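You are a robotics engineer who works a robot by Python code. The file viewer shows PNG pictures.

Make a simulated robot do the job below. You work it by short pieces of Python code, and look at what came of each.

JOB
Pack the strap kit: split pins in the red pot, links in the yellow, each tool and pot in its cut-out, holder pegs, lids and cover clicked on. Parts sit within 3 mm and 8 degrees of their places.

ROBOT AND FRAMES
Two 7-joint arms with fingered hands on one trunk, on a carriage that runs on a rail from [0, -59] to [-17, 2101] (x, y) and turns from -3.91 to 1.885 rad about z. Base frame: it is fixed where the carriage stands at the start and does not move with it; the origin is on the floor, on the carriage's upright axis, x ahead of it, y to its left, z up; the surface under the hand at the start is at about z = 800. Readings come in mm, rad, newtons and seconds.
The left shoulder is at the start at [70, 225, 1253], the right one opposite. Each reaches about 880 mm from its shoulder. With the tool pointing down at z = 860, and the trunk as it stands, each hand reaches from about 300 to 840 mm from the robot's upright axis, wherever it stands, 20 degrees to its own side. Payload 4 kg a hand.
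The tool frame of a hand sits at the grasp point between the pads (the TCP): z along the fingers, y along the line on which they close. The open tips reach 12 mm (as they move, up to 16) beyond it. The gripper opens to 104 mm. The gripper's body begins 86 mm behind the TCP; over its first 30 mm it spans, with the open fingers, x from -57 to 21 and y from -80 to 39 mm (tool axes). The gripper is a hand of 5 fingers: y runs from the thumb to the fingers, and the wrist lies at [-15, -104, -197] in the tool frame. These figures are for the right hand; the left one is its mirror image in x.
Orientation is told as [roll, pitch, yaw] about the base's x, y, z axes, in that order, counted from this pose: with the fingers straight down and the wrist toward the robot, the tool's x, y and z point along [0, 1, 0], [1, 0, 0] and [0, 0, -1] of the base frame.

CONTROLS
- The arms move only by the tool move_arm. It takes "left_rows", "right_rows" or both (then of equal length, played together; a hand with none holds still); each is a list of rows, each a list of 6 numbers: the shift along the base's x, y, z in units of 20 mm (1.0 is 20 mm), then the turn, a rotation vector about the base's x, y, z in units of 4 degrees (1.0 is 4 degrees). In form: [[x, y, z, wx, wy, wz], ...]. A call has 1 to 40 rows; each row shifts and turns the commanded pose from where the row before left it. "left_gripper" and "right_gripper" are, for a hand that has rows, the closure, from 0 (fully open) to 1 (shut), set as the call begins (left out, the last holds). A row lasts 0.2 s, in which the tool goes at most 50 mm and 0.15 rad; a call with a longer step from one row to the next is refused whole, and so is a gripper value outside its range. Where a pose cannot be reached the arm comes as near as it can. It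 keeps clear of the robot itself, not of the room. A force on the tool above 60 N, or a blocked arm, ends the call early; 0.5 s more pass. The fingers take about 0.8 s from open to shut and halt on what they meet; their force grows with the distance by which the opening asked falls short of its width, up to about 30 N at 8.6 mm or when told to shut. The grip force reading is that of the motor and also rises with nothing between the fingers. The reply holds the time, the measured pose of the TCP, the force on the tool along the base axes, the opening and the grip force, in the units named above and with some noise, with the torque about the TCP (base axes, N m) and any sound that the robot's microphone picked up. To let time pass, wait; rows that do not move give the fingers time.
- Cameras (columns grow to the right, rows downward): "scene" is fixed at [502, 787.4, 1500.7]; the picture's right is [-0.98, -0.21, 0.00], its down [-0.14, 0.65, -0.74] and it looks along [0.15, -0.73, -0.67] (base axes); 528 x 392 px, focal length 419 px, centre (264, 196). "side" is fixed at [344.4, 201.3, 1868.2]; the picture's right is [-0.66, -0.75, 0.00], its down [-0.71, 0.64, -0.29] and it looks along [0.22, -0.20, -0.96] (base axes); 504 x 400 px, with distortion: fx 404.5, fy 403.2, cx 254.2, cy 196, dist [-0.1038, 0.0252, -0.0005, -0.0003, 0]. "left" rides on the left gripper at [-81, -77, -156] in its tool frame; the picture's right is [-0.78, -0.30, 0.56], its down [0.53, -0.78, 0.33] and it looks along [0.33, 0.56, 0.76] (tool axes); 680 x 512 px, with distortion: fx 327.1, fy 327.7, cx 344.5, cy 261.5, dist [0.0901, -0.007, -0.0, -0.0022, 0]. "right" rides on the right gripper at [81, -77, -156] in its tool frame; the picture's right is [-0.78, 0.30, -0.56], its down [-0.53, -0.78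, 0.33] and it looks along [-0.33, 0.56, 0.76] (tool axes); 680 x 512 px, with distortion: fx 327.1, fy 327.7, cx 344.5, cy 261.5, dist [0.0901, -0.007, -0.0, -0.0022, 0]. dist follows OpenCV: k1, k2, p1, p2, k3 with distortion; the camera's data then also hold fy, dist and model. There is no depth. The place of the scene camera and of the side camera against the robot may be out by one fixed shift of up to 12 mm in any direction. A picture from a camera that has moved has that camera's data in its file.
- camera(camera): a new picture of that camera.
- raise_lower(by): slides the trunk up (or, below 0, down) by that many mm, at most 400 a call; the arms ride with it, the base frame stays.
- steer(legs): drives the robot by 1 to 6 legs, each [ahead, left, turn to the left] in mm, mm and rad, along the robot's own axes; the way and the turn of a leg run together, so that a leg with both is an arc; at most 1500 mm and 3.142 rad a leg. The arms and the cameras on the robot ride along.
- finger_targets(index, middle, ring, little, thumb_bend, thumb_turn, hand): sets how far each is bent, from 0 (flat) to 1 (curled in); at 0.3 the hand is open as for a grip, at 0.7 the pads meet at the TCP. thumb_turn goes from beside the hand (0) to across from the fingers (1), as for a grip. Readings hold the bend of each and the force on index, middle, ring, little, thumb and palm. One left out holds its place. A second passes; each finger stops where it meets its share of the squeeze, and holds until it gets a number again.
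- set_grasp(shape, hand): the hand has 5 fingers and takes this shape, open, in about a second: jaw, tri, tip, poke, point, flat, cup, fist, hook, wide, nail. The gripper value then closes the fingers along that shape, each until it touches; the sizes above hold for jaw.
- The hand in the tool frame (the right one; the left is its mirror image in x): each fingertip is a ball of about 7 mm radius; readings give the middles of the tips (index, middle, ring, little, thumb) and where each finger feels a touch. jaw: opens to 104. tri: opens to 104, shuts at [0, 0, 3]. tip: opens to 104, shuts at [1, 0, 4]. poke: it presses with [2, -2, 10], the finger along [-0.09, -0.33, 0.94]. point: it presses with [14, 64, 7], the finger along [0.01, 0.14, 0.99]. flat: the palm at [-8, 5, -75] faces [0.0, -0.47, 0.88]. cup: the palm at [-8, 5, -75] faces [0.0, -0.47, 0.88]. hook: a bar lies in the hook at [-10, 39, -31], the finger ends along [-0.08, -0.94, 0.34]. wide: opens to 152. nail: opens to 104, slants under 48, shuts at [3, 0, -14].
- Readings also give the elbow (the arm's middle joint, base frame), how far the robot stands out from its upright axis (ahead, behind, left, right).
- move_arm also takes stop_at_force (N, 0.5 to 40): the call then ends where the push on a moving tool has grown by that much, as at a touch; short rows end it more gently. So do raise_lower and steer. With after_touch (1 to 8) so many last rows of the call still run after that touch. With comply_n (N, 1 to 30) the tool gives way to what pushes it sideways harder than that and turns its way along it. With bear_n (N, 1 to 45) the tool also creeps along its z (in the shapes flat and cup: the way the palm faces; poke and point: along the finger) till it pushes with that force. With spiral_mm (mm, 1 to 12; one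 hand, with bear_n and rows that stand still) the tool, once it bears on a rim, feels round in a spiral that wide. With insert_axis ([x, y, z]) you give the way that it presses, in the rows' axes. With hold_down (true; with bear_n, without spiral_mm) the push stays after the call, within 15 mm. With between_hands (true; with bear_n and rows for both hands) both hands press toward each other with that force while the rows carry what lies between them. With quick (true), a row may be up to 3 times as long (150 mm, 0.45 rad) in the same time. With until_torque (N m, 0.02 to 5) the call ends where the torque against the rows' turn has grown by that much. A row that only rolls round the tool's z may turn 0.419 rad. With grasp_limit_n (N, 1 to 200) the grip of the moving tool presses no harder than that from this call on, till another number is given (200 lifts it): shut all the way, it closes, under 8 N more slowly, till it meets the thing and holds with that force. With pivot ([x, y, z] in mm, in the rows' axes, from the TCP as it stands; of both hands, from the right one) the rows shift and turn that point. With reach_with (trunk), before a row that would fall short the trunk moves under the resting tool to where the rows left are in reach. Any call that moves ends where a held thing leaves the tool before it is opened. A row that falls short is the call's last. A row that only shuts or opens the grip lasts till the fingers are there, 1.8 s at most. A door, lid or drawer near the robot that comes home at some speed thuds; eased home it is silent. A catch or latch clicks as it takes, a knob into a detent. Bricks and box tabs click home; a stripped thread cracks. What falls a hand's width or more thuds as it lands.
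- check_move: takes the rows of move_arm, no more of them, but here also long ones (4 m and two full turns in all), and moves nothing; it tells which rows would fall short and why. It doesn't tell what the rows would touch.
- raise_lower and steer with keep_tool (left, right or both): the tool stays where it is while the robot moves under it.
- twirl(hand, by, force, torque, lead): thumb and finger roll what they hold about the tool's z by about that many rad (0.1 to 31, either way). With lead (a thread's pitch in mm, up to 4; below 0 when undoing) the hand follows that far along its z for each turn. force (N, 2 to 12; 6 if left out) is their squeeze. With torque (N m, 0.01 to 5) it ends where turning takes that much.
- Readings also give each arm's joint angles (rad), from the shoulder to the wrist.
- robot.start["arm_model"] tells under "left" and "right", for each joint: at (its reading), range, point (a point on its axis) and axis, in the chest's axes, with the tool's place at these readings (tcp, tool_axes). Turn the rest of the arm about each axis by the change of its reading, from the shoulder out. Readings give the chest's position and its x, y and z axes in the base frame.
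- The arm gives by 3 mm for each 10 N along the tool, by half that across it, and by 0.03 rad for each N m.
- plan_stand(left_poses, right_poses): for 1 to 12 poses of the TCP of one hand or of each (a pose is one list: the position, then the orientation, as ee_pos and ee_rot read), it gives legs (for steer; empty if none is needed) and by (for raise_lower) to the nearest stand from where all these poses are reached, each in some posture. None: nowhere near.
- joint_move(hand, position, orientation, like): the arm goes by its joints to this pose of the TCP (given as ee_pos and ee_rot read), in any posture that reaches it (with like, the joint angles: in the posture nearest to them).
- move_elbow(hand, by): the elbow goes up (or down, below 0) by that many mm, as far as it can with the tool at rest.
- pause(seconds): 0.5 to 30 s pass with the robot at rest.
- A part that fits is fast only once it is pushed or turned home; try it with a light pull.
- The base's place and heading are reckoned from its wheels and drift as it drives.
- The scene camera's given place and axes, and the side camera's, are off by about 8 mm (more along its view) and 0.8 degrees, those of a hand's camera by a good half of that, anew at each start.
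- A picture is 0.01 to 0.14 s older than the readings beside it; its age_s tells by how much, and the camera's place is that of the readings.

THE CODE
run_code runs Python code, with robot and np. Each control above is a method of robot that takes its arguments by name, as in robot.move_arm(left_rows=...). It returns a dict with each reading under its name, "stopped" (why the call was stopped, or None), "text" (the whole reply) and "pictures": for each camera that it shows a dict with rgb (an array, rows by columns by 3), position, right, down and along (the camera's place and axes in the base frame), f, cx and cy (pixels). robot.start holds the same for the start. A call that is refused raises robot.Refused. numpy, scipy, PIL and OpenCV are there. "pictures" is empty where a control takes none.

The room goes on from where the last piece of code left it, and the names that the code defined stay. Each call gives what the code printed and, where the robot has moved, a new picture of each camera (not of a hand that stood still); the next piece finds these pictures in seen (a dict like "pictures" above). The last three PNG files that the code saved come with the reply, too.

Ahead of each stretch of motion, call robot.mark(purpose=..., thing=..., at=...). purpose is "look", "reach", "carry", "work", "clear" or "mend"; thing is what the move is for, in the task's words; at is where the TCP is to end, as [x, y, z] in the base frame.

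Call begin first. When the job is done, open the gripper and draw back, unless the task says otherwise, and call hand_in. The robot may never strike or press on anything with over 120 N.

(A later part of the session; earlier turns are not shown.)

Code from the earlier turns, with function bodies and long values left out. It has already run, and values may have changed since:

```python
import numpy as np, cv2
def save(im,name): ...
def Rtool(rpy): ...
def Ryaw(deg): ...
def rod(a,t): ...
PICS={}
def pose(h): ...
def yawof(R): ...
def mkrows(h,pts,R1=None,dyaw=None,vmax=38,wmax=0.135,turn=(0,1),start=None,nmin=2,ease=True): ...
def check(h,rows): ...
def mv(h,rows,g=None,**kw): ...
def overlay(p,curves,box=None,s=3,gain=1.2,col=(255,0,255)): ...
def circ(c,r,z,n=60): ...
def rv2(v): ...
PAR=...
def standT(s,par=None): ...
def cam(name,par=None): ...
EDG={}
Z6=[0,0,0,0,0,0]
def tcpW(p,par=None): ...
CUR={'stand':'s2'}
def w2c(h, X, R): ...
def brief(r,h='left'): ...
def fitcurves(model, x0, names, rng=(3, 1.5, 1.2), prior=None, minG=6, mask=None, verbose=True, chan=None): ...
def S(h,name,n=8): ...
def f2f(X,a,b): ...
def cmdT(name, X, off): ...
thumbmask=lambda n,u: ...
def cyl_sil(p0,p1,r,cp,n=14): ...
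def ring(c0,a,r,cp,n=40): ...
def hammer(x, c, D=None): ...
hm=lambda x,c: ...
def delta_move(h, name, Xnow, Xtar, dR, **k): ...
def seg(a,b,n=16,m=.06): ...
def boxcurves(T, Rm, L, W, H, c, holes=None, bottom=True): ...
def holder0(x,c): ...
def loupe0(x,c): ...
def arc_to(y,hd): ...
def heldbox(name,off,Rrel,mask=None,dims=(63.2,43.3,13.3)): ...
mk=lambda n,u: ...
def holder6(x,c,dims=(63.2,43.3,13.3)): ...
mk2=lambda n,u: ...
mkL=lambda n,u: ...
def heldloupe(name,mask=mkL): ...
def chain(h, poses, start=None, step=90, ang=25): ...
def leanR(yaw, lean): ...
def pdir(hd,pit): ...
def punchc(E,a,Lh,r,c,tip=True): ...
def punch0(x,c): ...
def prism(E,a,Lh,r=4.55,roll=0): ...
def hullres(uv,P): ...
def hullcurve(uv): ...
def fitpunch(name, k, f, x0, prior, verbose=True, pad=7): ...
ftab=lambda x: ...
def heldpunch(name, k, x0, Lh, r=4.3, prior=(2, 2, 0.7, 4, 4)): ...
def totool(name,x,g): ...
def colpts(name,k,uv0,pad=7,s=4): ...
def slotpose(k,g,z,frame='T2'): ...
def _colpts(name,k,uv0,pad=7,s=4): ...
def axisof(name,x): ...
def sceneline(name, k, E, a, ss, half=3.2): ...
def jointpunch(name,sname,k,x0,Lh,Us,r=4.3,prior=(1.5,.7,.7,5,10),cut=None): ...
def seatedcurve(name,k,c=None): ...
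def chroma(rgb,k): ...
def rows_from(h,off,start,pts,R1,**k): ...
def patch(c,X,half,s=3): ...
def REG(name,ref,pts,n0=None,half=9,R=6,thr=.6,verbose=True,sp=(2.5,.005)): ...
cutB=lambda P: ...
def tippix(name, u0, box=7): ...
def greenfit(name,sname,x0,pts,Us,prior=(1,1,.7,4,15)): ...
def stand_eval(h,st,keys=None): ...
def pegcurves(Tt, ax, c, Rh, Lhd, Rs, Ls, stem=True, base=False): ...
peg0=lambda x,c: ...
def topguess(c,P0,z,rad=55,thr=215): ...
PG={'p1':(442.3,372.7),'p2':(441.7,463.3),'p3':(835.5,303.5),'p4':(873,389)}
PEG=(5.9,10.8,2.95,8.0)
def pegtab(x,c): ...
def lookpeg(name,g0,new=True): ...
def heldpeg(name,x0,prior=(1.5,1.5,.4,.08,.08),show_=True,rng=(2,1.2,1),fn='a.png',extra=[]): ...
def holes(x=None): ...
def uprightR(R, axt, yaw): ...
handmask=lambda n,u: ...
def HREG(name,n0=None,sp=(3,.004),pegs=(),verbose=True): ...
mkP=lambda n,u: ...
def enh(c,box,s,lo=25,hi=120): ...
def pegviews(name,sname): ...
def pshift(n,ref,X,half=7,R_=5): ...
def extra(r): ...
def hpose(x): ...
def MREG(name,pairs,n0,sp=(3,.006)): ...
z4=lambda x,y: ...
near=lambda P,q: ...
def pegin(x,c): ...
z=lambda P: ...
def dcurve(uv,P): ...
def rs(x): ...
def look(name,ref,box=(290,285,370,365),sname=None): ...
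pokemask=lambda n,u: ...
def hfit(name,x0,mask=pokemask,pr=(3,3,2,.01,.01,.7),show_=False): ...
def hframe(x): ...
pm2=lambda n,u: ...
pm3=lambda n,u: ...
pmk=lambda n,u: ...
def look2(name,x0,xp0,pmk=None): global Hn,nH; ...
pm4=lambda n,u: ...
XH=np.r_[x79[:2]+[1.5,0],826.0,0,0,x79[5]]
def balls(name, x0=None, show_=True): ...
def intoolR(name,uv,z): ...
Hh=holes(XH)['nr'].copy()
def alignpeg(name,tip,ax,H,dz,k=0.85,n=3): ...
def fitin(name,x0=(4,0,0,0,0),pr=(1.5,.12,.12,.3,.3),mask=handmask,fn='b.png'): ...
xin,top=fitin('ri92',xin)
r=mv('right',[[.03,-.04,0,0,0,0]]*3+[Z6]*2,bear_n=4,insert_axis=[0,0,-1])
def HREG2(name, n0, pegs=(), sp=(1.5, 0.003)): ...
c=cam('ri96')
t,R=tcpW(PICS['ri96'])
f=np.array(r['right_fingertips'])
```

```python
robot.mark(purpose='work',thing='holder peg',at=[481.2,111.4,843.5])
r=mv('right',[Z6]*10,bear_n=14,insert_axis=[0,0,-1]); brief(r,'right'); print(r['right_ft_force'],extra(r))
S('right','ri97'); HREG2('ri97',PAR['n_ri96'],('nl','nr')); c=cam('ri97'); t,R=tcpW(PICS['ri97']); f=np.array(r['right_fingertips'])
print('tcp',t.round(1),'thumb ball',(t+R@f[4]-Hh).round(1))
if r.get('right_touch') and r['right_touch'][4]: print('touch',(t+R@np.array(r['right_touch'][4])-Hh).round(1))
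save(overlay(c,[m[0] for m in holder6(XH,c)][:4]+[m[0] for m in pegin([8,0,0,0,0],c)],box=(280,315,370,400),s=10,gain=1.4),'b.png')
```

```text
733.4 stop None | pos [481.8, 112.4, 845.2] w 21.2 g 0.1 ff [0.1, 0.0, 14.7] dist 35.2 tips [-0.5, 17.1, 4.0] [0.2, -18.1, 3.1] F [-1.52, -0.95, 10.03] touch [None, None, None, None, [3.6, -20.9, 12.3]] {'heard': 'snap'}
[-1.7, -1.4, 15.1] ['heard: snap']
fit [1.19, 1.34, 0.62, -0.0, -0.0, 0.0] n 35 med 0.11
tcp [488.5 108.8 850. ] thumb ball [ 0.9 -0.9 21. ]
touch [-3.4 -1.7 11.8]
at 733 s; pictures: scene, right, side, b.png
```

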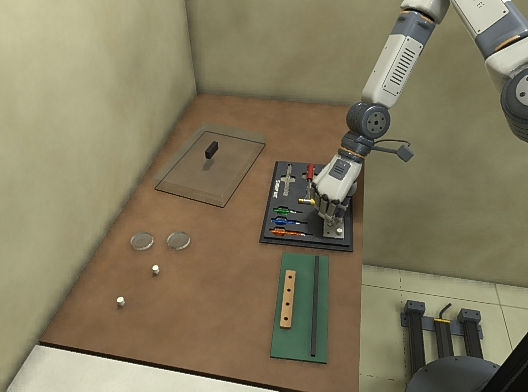

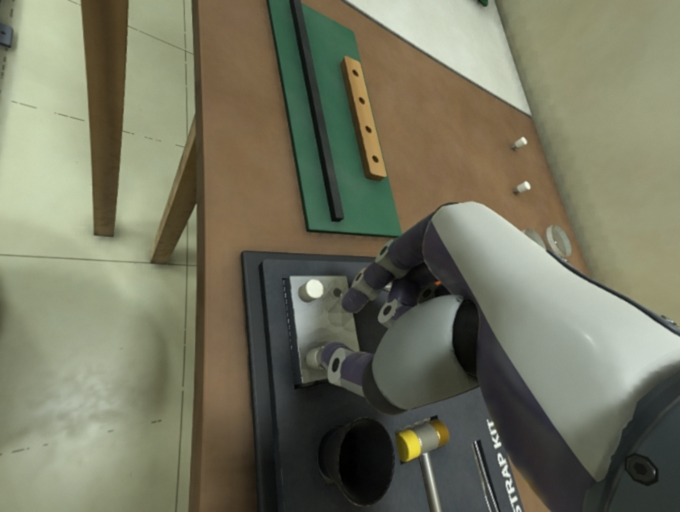

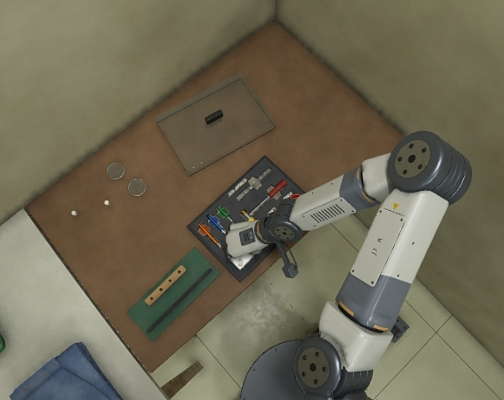

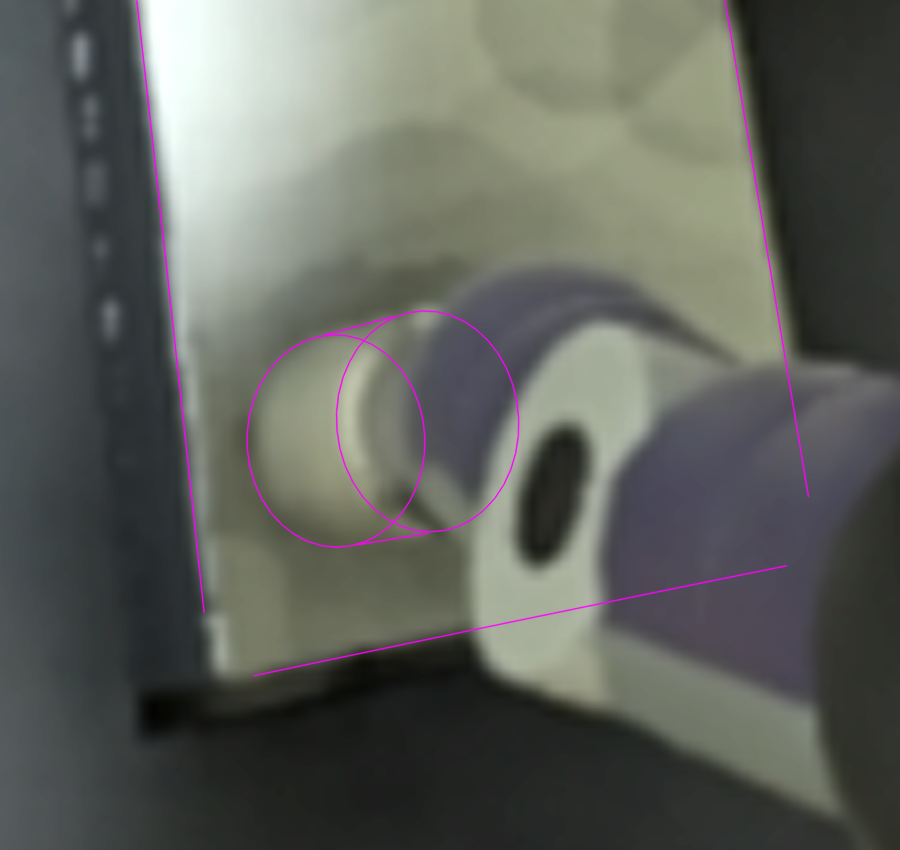

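```python
print(PG)
CUR['stand']='s2'
g3=np.array([835.5,303.5])
p,R=pose('right'); print(p,r['right_joint angles'])
for Y in (10,20,30,40,50):
    P,Rc_=w2c('right',np.r_[g3,821.3+22],Ryaw(Y)); Pf,_=w2c('right',f2f(holes(XH)['fl'],'T2','s2')+[0,0,25],Ryaw(60))
    rows,idx=chain('right',[(p+[0,0,50],60),(P+[0,0,30],Y),(P-[0,0,22],Y),(P+[0,0,40],Y),(Pf+[0,0,30],60),(Pf-[0,0,14],60)]); print(Y,P.round(1),idx,check('right',rows)[:200])
```

```text
{'p1': (442.3, 372.7), 'p2': (441.7, 463.3), 'p3': (835.5, 303.5), 'p4': (873, 389)}
[481.8 112.4 845.2] [0.785, 2.138, -1.759, 2.281, 1.929, -0.021, -0.675]
10 [834.6 301.9 840.5] [1, 6, 7, 8, 13, 14] every row is in reach
right fingertips at the last pose, as now bent (base frame): [[501.0, 149.0, 826.0], [499.0, 126.0, 877.0], [511.0, 116.0, 885.0], [520.0, 109.0, 892.0], [484.0, 119.0, 827.0]]
20 [834.9 301.4 840.6] [1, 6, 7, 8, 13, 14] every row is in reach
right fingertips at the last pose, as now bent (base frame): [[501.0, 149.0, 826.0], [498.0, 126.0, 877.0], [511.0, 116.0, 885.0], [520.0, 109.0, 892.0], [483.0, 119.0, 827.0]]
30 [834.7 301.6 840.5] [1, 6, 7, 8, 13, 14] every row is in reach
right fingertips at the last pose, as now bent (base frame): [[501.0, 148.0, 826.0], [499.0, 126.0, 877.0], [511.0, 115.0, 885.0], [520.0, 109.0, 892.0], [484.0, 118.0, 827.0]]
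40 [834.7 301.5 840.5] [1, 6, 7, 8, 13, 14] every row is in reach
right fingertips at the last pose, as now bent (base frame): [[501.0, 149.0, 826.0], [499.0, 126.0, 877.0], [511.0, 116.0, 885.0], [520.0, 109.0, 892.0], [484.0, 119.0, 827.0]]
50 [834.8 301.5 840.6] [1, 6, 7, 8, 13, 14] every row is in reach
right fingertips at the last pose, as now bent (base frame): [[501.0, 149.0, 826.0], [499.0, 126.0, 877.0], [511.0, 116.0, 885.0], [520.0, 109.0, 892.0], [484.0, 119.0, 827.0]]
at 733 s; pictures: scene, side
```

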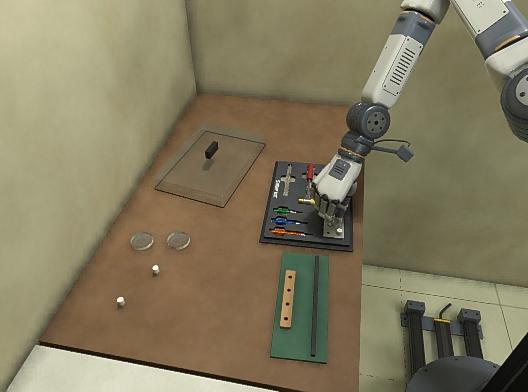

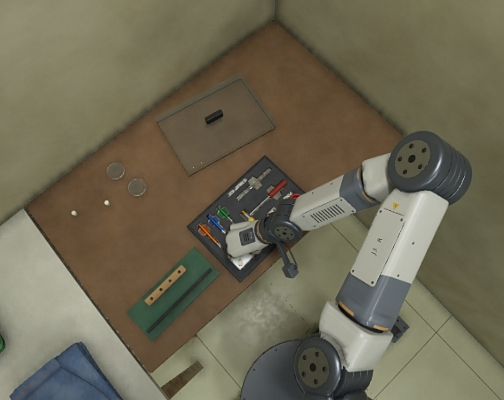

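```python
P,Rc_=w2c('right',np.r_[g3,821.3+19],Ryaw(40)); P=P-Rc_@np.array([1.0,-.5,0])
p,R=pose('right')
rows=mkrows('right',[p+[0,0,70],P+[-40,-20,60],P+[0,0,30],P],Rc_,turn=(.15,.85),vmax=38)
rows=[[0,0,.25,0,0,0]]+rows; rows[-3][2]-=.125; rows[-4][2]-=.125
print(len(rows),check('right',rows)[:60])
robot.mark(purpose='reach',thing='holder peg',at=[float(v) for v in P-[0,0,17]])
r=mv('right',rows,g=0.76); brief(r,'right')
xp=lookpeg('ri98',g3)
```

```text
16 every row is in reach
right fingertips at the last pose, as 
737.2 stop None | pos [837.7, 302.0, 832.2] w 22.7 g 0.0 ff [0.0, 0.0, 0.1] dist 40.0 tips [0.4, 18.9, 3.1] [0.7, -21.1, 2.3] F [0.5, 0.9, -0.2] touch None {}
fit [836.98, 306.95, 18.8, 6.03] n 70 med 0.12
in tool [ 1.1 -1.3 16.4] guess [837.  307.  821.3]
at 737 s; pictures: scene, right, side, a.png
```

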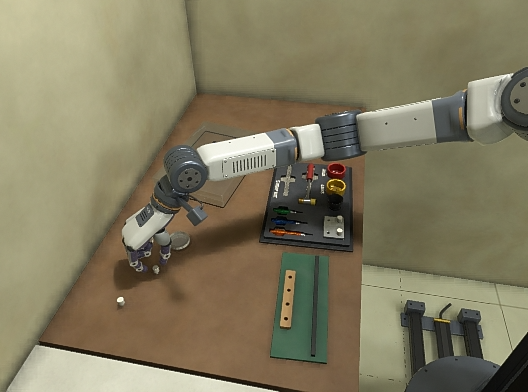

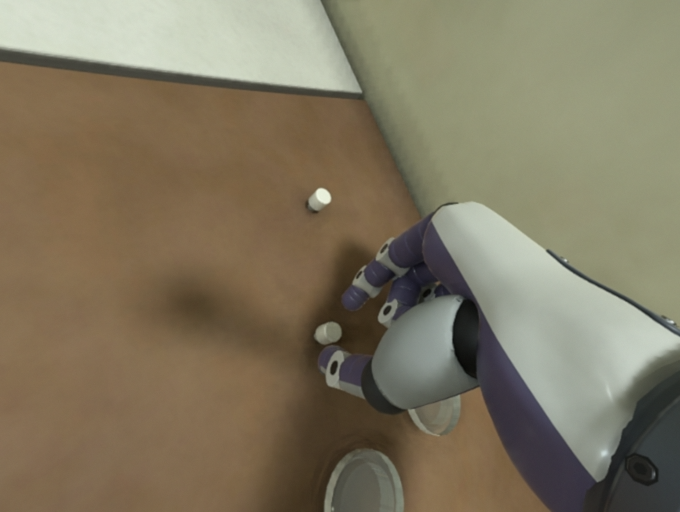

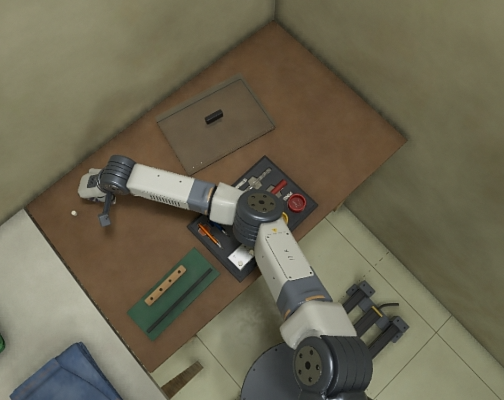

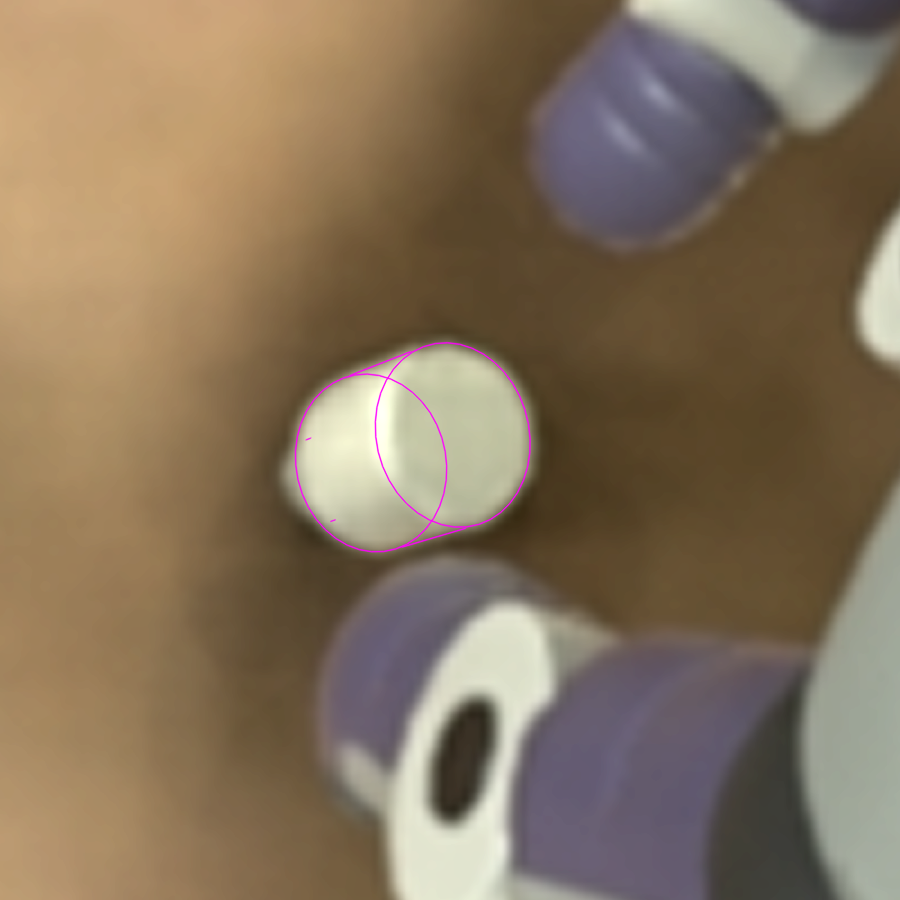

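```python
r=mv('right',[[0,0,-.27,0,0,0],[0,0,-.25,0,0,0],[0,0,-.1,0,0,0]]); brief(r,'right')
xp=lookpeg('ri99',xp[:2])
```

```text
738.0 stop None | pos [835.8, 301.1, 819.1] w 22.7 g 0.1 ff [0.0, 0.0, 0.0] dist 40.0 tips [0.4, 18.9, 3.1] [0.7, -21.1, 2.3] F [0.5, 0.7, 0.0] touch None {}
fit [836.33, 306.63, 18.8, 6.0] n 69 med 0.1
in tool [ 1.5 -0.3  4.2] guess [836.5 306.5 821.3]
at 738 s; pictures: scene, right, side, a.png
```

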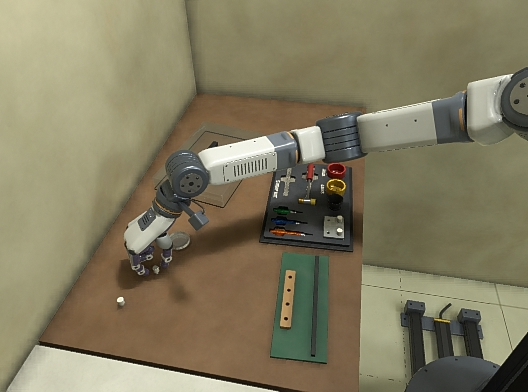

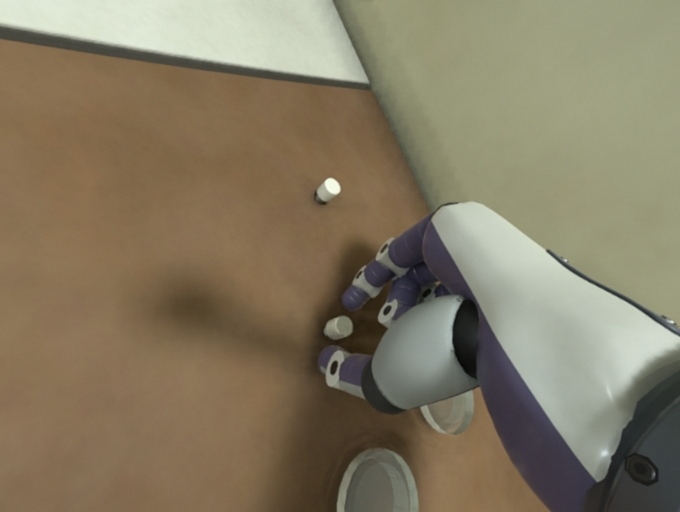

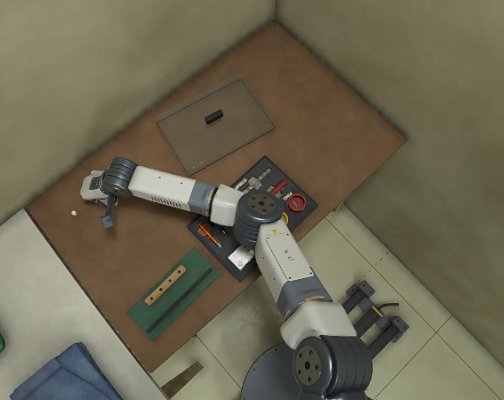

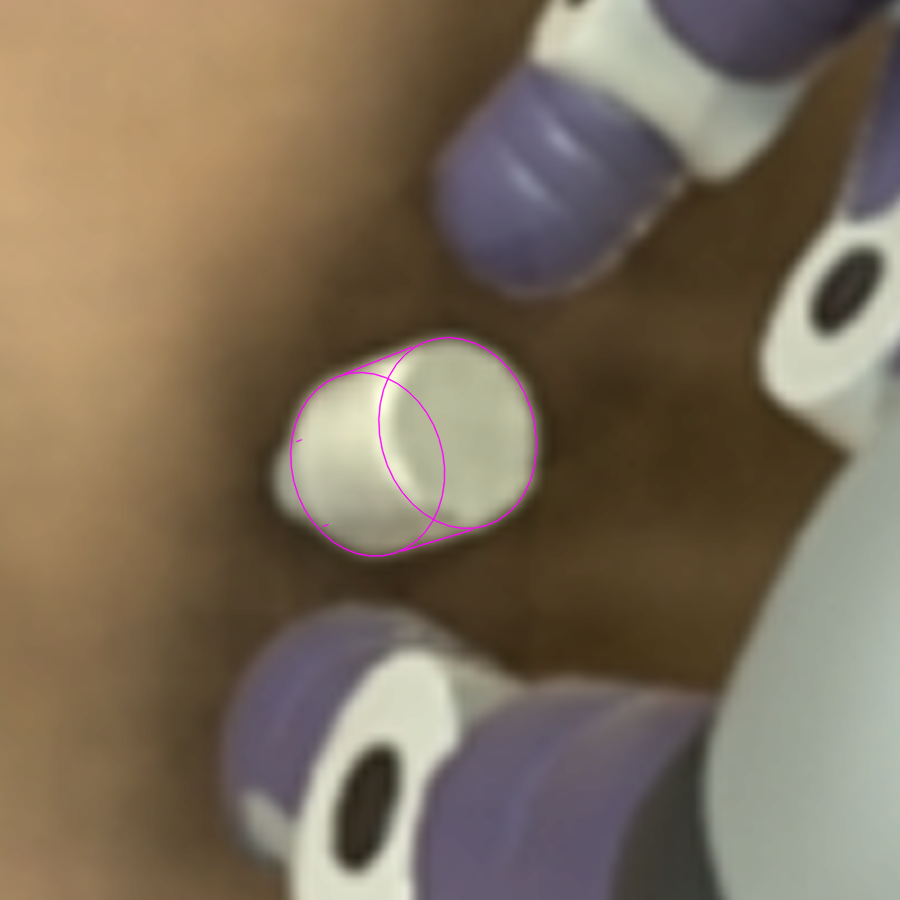

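```python
r=mv('right',[Z6]*4,g=1.0,grasp_limit_n=6); brief(r,'right')
S('right','ri100'); x100,tip,ax=heldpeg('ri100',np.array([1.0,-0.3,0.8,0,0]),prior=(1.5,1.5,1.,.1,.1))
```

```text
739.9 stop None | pos [835.8, 301.2, 818.9] w 5.3 g 3.0 ff [4.8, 0.0, 4.6] dist 21.8 tips [0.8, 9.7, 3.5] [-0.5, -12.1, 2.8] F [0.04, 0.01, 0.09] touch [[2.1, 5.2, 3.7], None, None, None, [2.2, -6.3, 3.7]] {}
fit [1.49, 1.41, 1.32, 0.11, 0.07] n 39 med 0.18
tilt deg [6.4 4. ] tip in tool [ 2.8 -0.7 20. ] tip [835.3 307.6 802.5] ax [0.124 0.012 0.992]
at 740 s; pictures: scene, right, side, a.png
```

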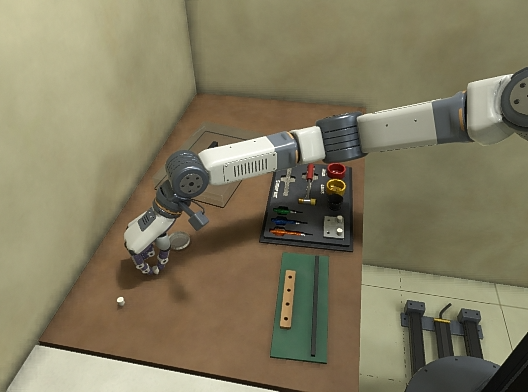

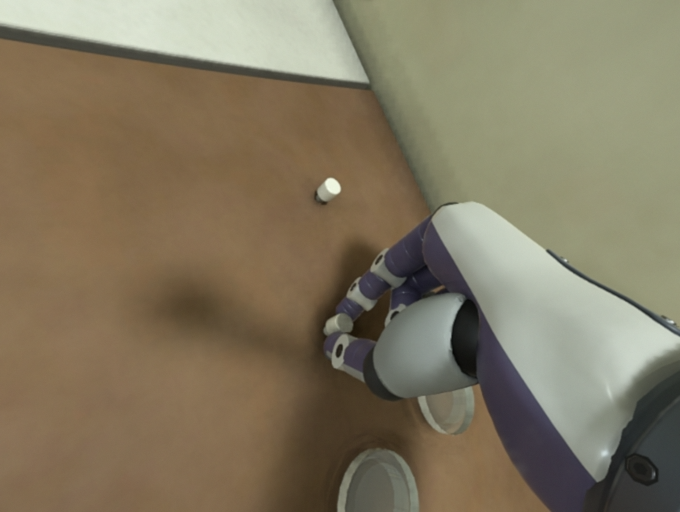

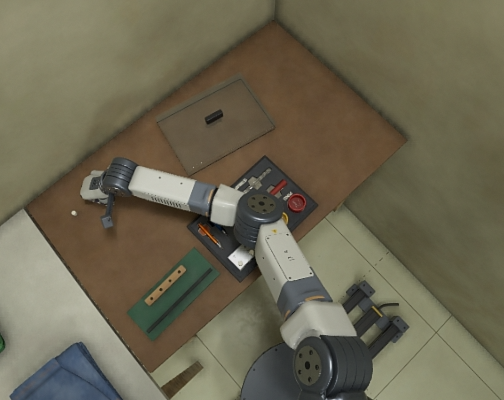

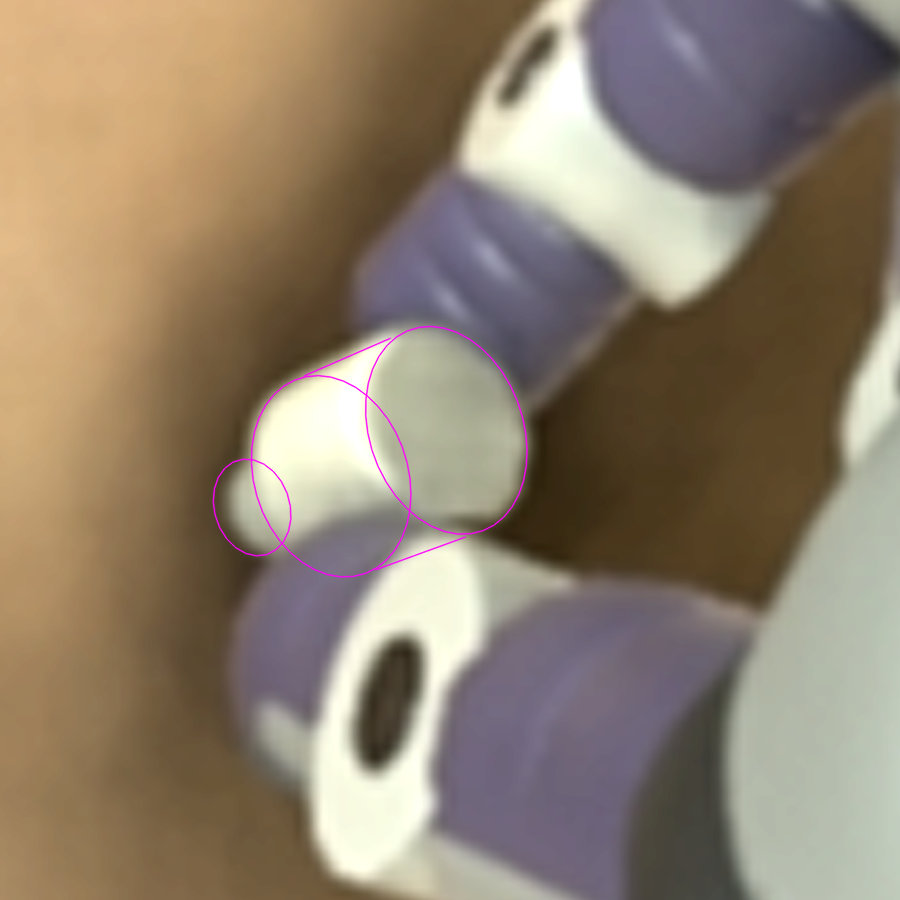

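```python
Hh=holes(XH)['fl'].copy(); Hn=Hh.copy()
Rq=Rtool(PICS['ri93']['r']['right_ee_rot']); print(yawof(Rq))
P=cmdT('ri93',Hh+[0,0,9],np.array([2.5,-.7,20.])); Rc_=Ryaw(yawof(Rq))
p,R=pose('right')
rows=mkrows('right',[p+[0,0,80],P+[50,30,50],P+[0,0,30],P],Rc_,turn=(.15,.85),vmax=36)
print(P,len(rows),check('right',rows)[:60])
robot.mark(purpose='carry',thing='holder peg',at=[float(v) for v in P-[0,0,9]])
r=mv('right',[Z6]+rows,g=1.0,grasp_limit_n=11); brief(r,'right')
CUR['stand']='T2'; S('right','ri101'); HREG2('ri101',PAR['n_ri93'],('nl','nr'),sp=(3,.004)); c=cam('ri101'); t,R=tcpW(PICS['ri101']); print('tcp',t.round(1))
x101,tip,ax=heldpeg('ri101',x100,prior=(1.5,1.5,.5,.1,.1),extra=[circ(Hh,3.2,Hh[2])],fn='b.png'); print('d',(Hh-tip).round(1))
save(overlay(c,[m[0] for m in holder6(XH,c)]+[circ(holes(XH)[k],5.9,836.8) for k in ('nl','nr')],box=(240,290,380,440),s=6,gain=1.2),'a.png')
```

```text
60.16056848873645
[494.44892939 137.89010529 850.6454407 ] 15 every row is in reach
right fingertips at the last pose, as 
743.8 stop None | pos [493.5, 136.9, 850.8] w 6.4 g 4.8 ff [5.6, 0.0, 5.1] dist 20.6 tips [0.8, 9.7, 3.5] [-0.3, -10.9, 2.6] F [-0.4, 0.5, 0.4] touch [[1.8, 5.1, 3.9], None, None, None, [1.5, -6.6, 2.2]] {}
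fit [1.16, 0.14, -0.98, 0.0, -0.0, 0.01] n 93 med 0.09
tcp [501.  132.9 855.6]
fit [1.59, 1.72, 1.34, 0.13, 0.08] n 41 med 0.19
tilt deg [7.5 4.8] tip in tool [ 3.2 -0.7 19.9] tip [497.8 133.9 835.7] ax [0.14  0.068 0.988]
d [ 2.4  1.  -9.7]
at 744 s; pictures: scene, right, side, b.png, a.png
```

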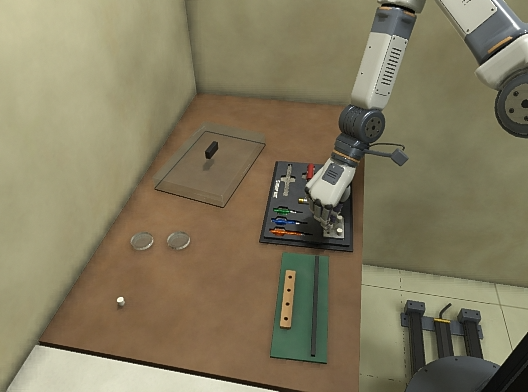

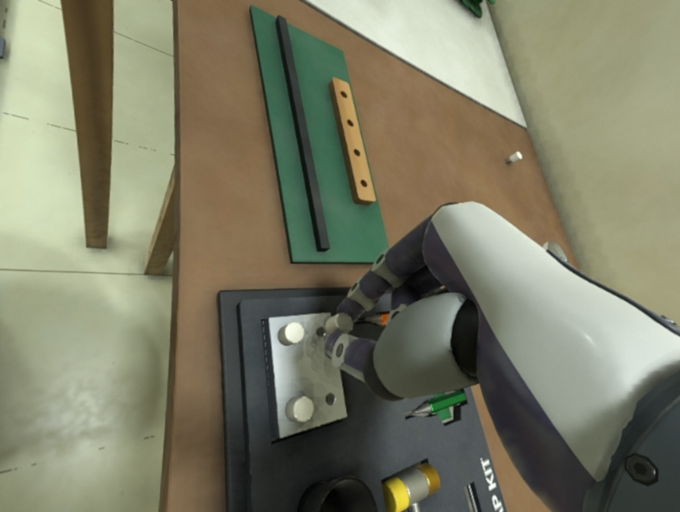

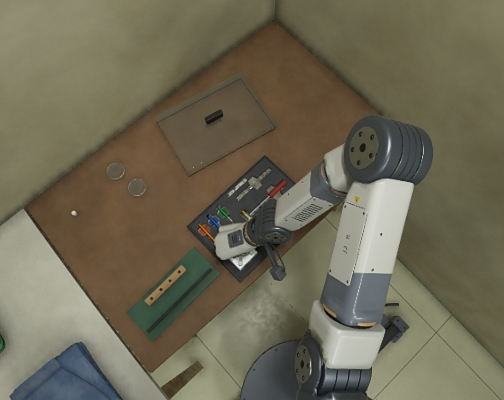

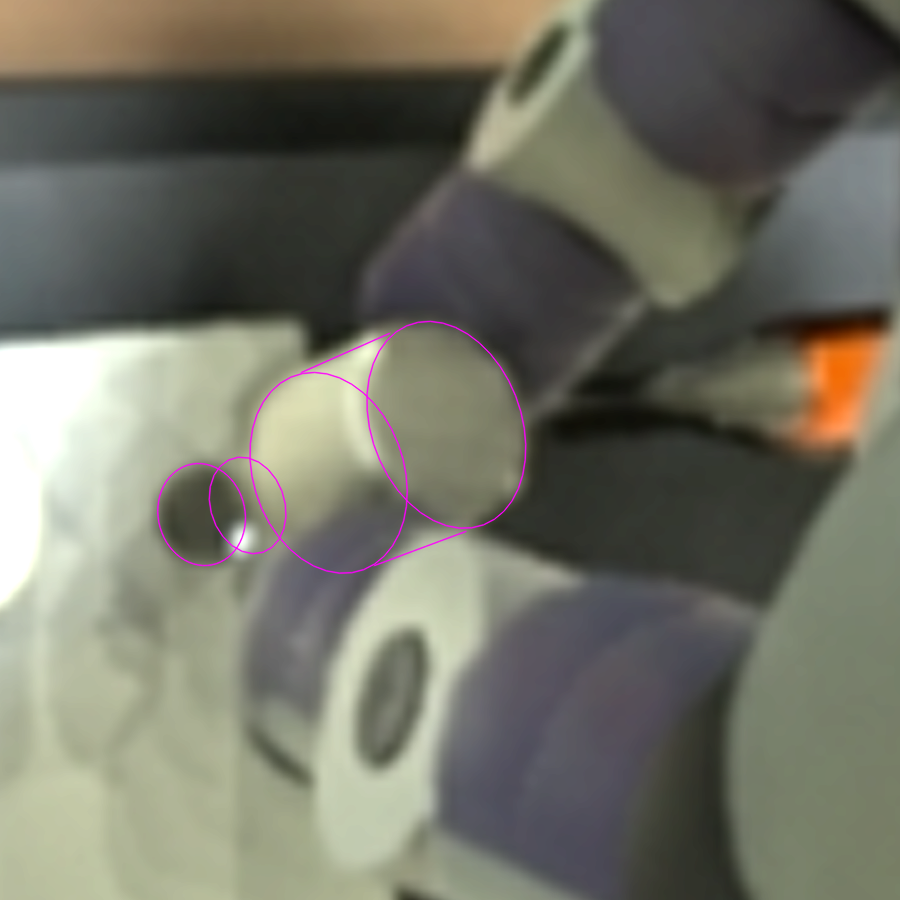

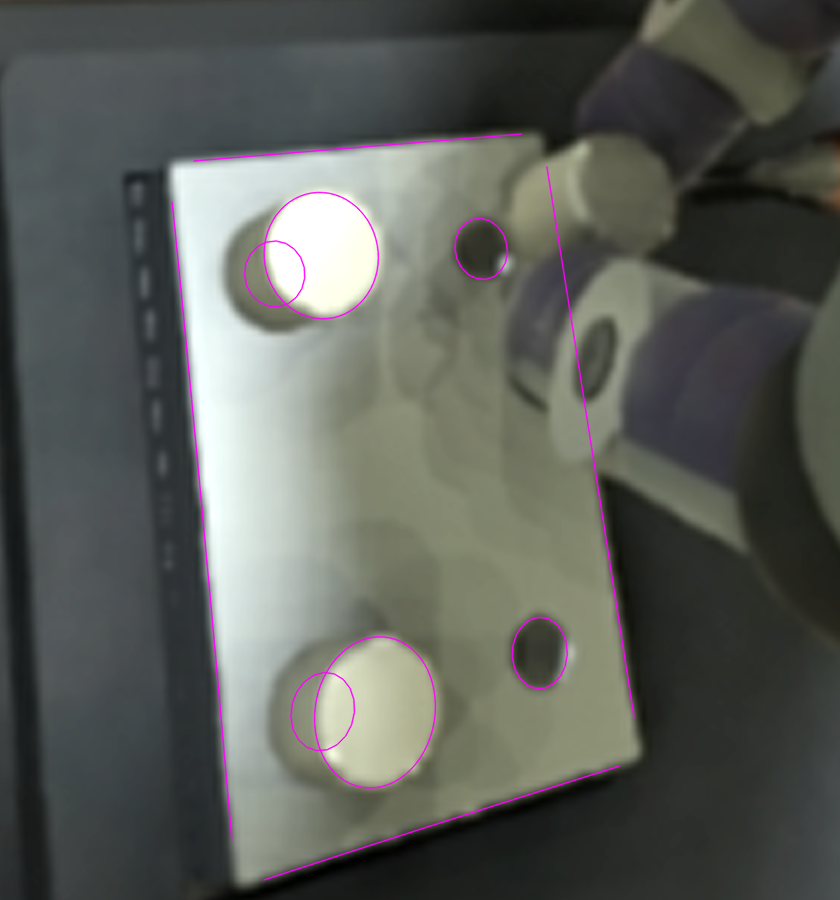

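```python
xb,tb,ab=heldpeg('ri99',np.array([1.5,-0.3,1.4,0,0]),prior=(1.5,1.5,.5,.1,.1),fn='a.png')
xb2,tb,ab=heldpeg('ri81',np.array([1.5,-0.3,.5,0,0]),prior=(1.5,1.5,.5,.1,.1),fn='b.png')
x100b,_,_=heldpeg('ri100',np.array([1.5,1.3,1.3,0.1,0.05]),prior=(1.5,1.5,.5,.1,.1),fn='c.png')
```

```text
fit [1.0, -0.01, 1.4, 0.07, 0.08] n 37 med 0.15
tilt deg [4.3 4.7] tip in tool [ 2.6 -1.4 20.1] tip [834.9 306.8 802.6] ax [ 0.104 -0.021  0.994]
fit [1.66, -0.28, 0.43, -0.02, -0.02] n 35 med 0.07
tilt deg [-1.4 -1.2] tip in tool [ 1.3  0.2 19.2] tip [439.8 372.9 802.5] ax [-0.022 -0.016  1.   ]
fit [1.58, 1.72, 1.38, 0.17, 0.06] n 40 med 0.16
tilt deg [9.5 3.6] tip in tool [ 2.7 -1.4 19.9] tip [834.8 307.1 802.6] ax [0.16  0.054 0.986]
at 744 s; pictures: a.png, b.png, c.png
```

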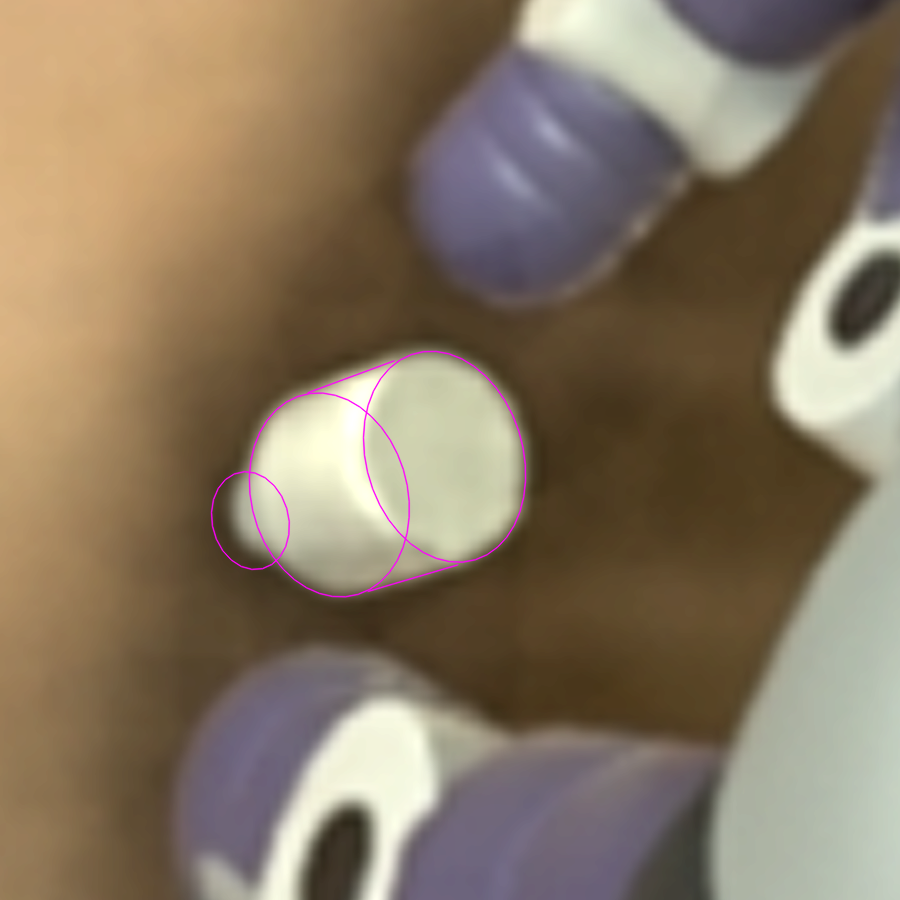

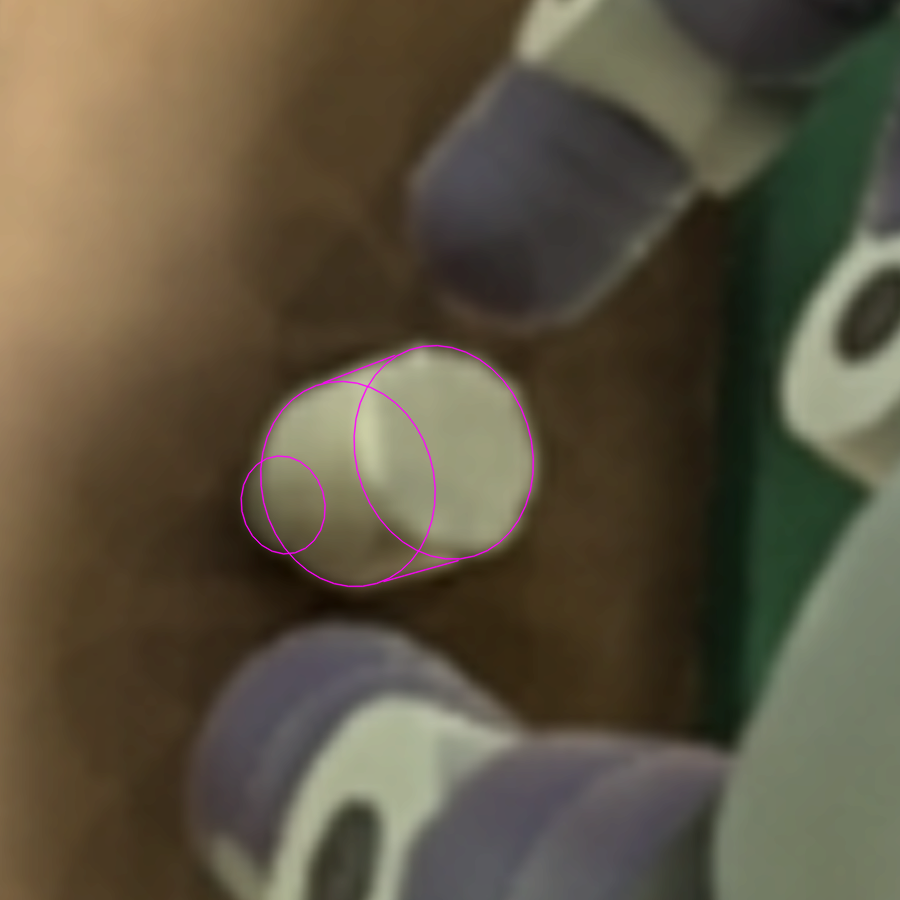

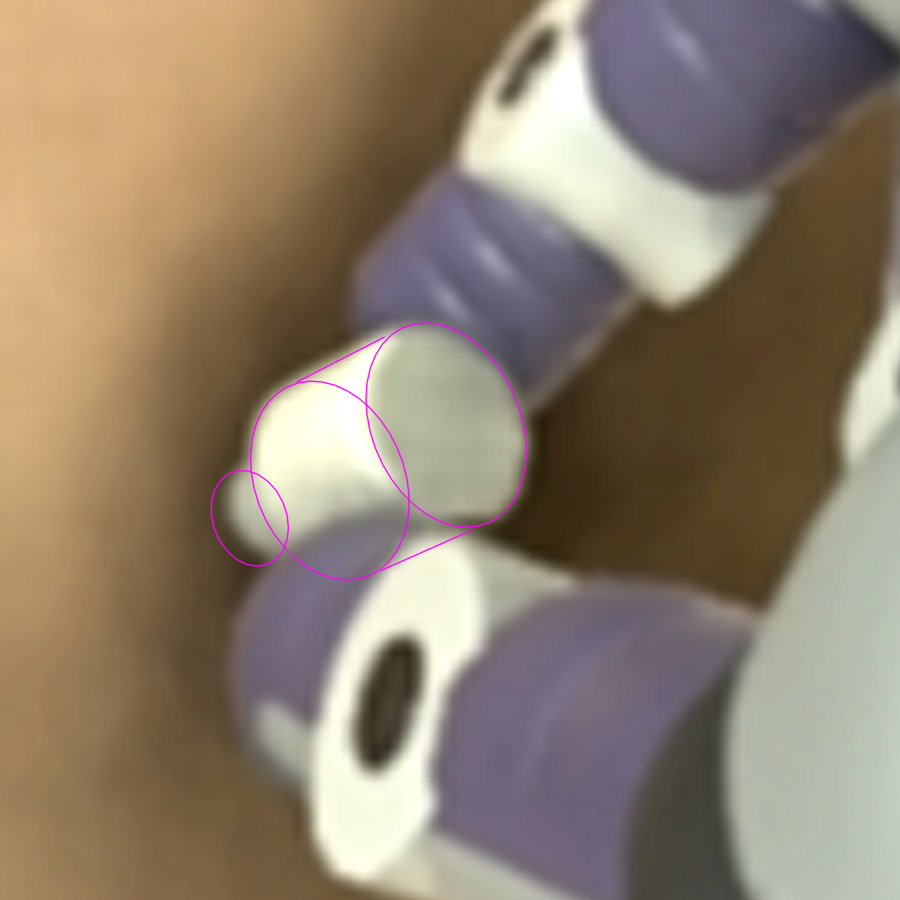

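```python
tipT=np.array([2.15,0.0,19.9]); axT=np.array([.2,1.6,-18.8]); axT/=np.linalg.norm(axT)
t,R=tcpW(PICS['ri101']); tip=t+R@tipT; ax=R@axT; print(tip.round(1),ax.round(3),(Hh-tip).round(1))
rows,X1=alignpeg('ri101',tip,ax,Hh,3.5,k=.9)
r=mv('right',rows+[Z6]); brief(r,'right')
def pegshow(name,fn='b.png'):
    c=cam(name); t,R=tcpW(PICS[name]); tip=t+R@tipT; ax=R@axT; print('tcp',t.round(1),'ax',ax.round(3),'d',(Hh-tip).round(1))
    save(overlay(c,[m[0] for m in holder6(XH,c)][:4]+[m_[0] for m_ in pegcurves(tip+ax*18.8,ax,c,*PEG,stem=False)]+[ring(tip,ax,2.95,c['position'],24)[0],circ(Hh,3.2,826)],box=(290,280,380,370),s=10,gain=1.5),fn); return tip,ax
S('right','ri102'); HREG2('ri102',PAR['n_ri101'],('nl','nr','fl')); tip,ax=pegshow('ri102')
```

```text
[499.  134.  835.7] [0.036 0.077 0.996] [ 1.1  0.9 -9.7]
744.7 stop None | pos [495.0, 135.9, 845.5] w 6.4 g 5.4 ff [5.6, 0.1, 5.0] dist 20.6 tips [0.8, 9.7, 3.5] [-0.3, -10.9, 2.6] F [-0.1, 0.3, 0.3] touch [[1.7, 5.4, 4.4], None, None, None, [2.5, -5.5, 3.0]] {}
fit [0.55, -0.24, 1.42, 0.0, -0.0, -0.0] n 75 med 0.12
tcp [502.6 132.6 849.5] ax [0.008 0.008 1.   ] d [-1.1 -0.2 -3.7]
at 745 s; pictures: scene, right, side, b.png
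```

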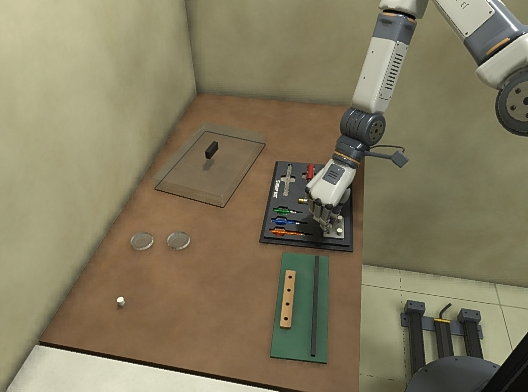

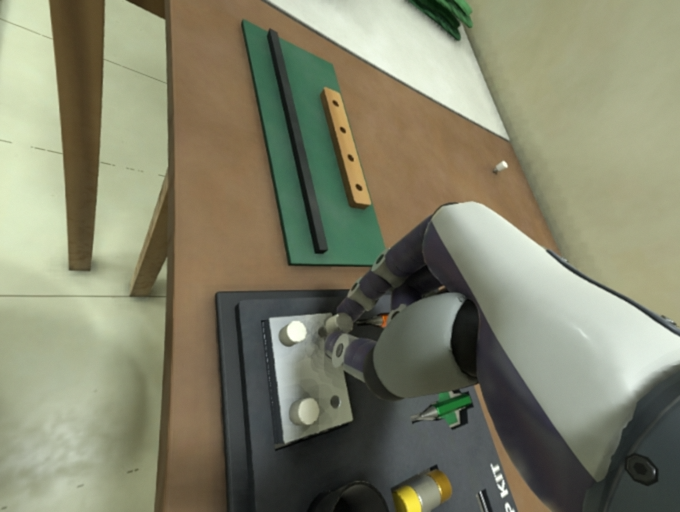

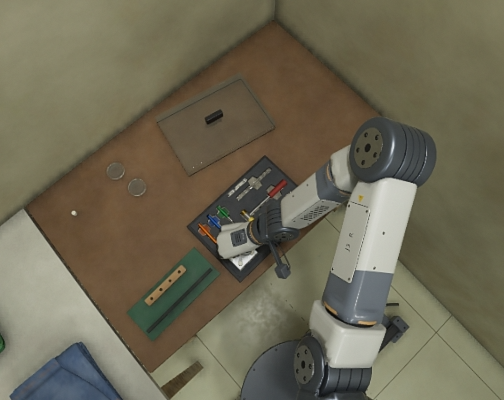

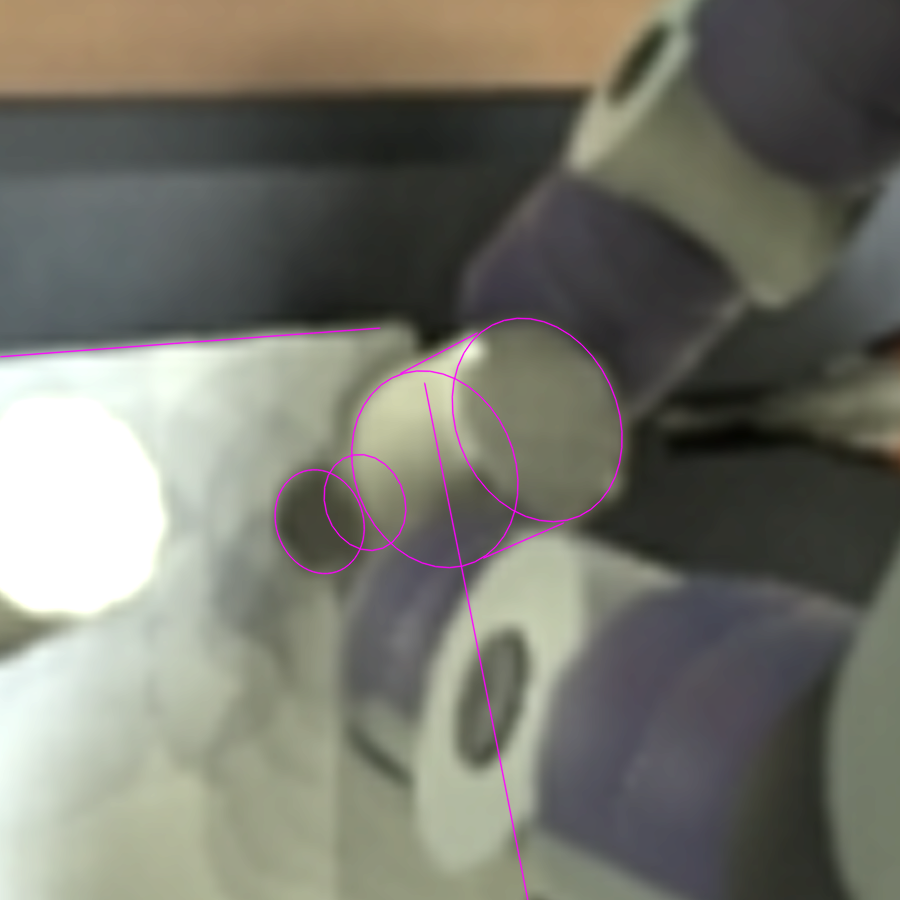

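```python
robot.mark(purpose='work',thing='holder peg',at=[494.2,135.9,834])
r=mv('right',[[-.02,0,-.07,0,0,0]]*2+[[0,0,-.07,0,0,0]]*3,stop_at_force=2.2); brief(r,'right'); print(extra(r))
S('right','ri103'); HREG2('ri103',PAR['n_ri102'],('nl','nr','fl')); tip,ax=pegshow('ri103')
```

```text
746.3 stop stopped in row 5 (right hand): the held thing left the tool; the commanded pose is now the measured one | pos [493.6, 137.8, 839.8] w 0.0 g 5.2 ff [0.0, 0.0, 0.1] dist 12.5 tips [1.6, 5.3, 4.0] [0.2, -7.1, 4.2] F [-0.1, 0.4, -0.5] touch None {}
['stopped in row 5 (right hand): the held thing left the tool; the commanded pose is now the measured one']
fit [-0.94, 0.39, -0.26, 0.0, -0.0, 0.0] n 73 med 0.1
tcp [501.3 133.3 843.7] ax [0.01 0.01 1.  ] d [ 0.2 -0.9  2.2]
at 747 s; pictures: scene, right, side, b.png
```

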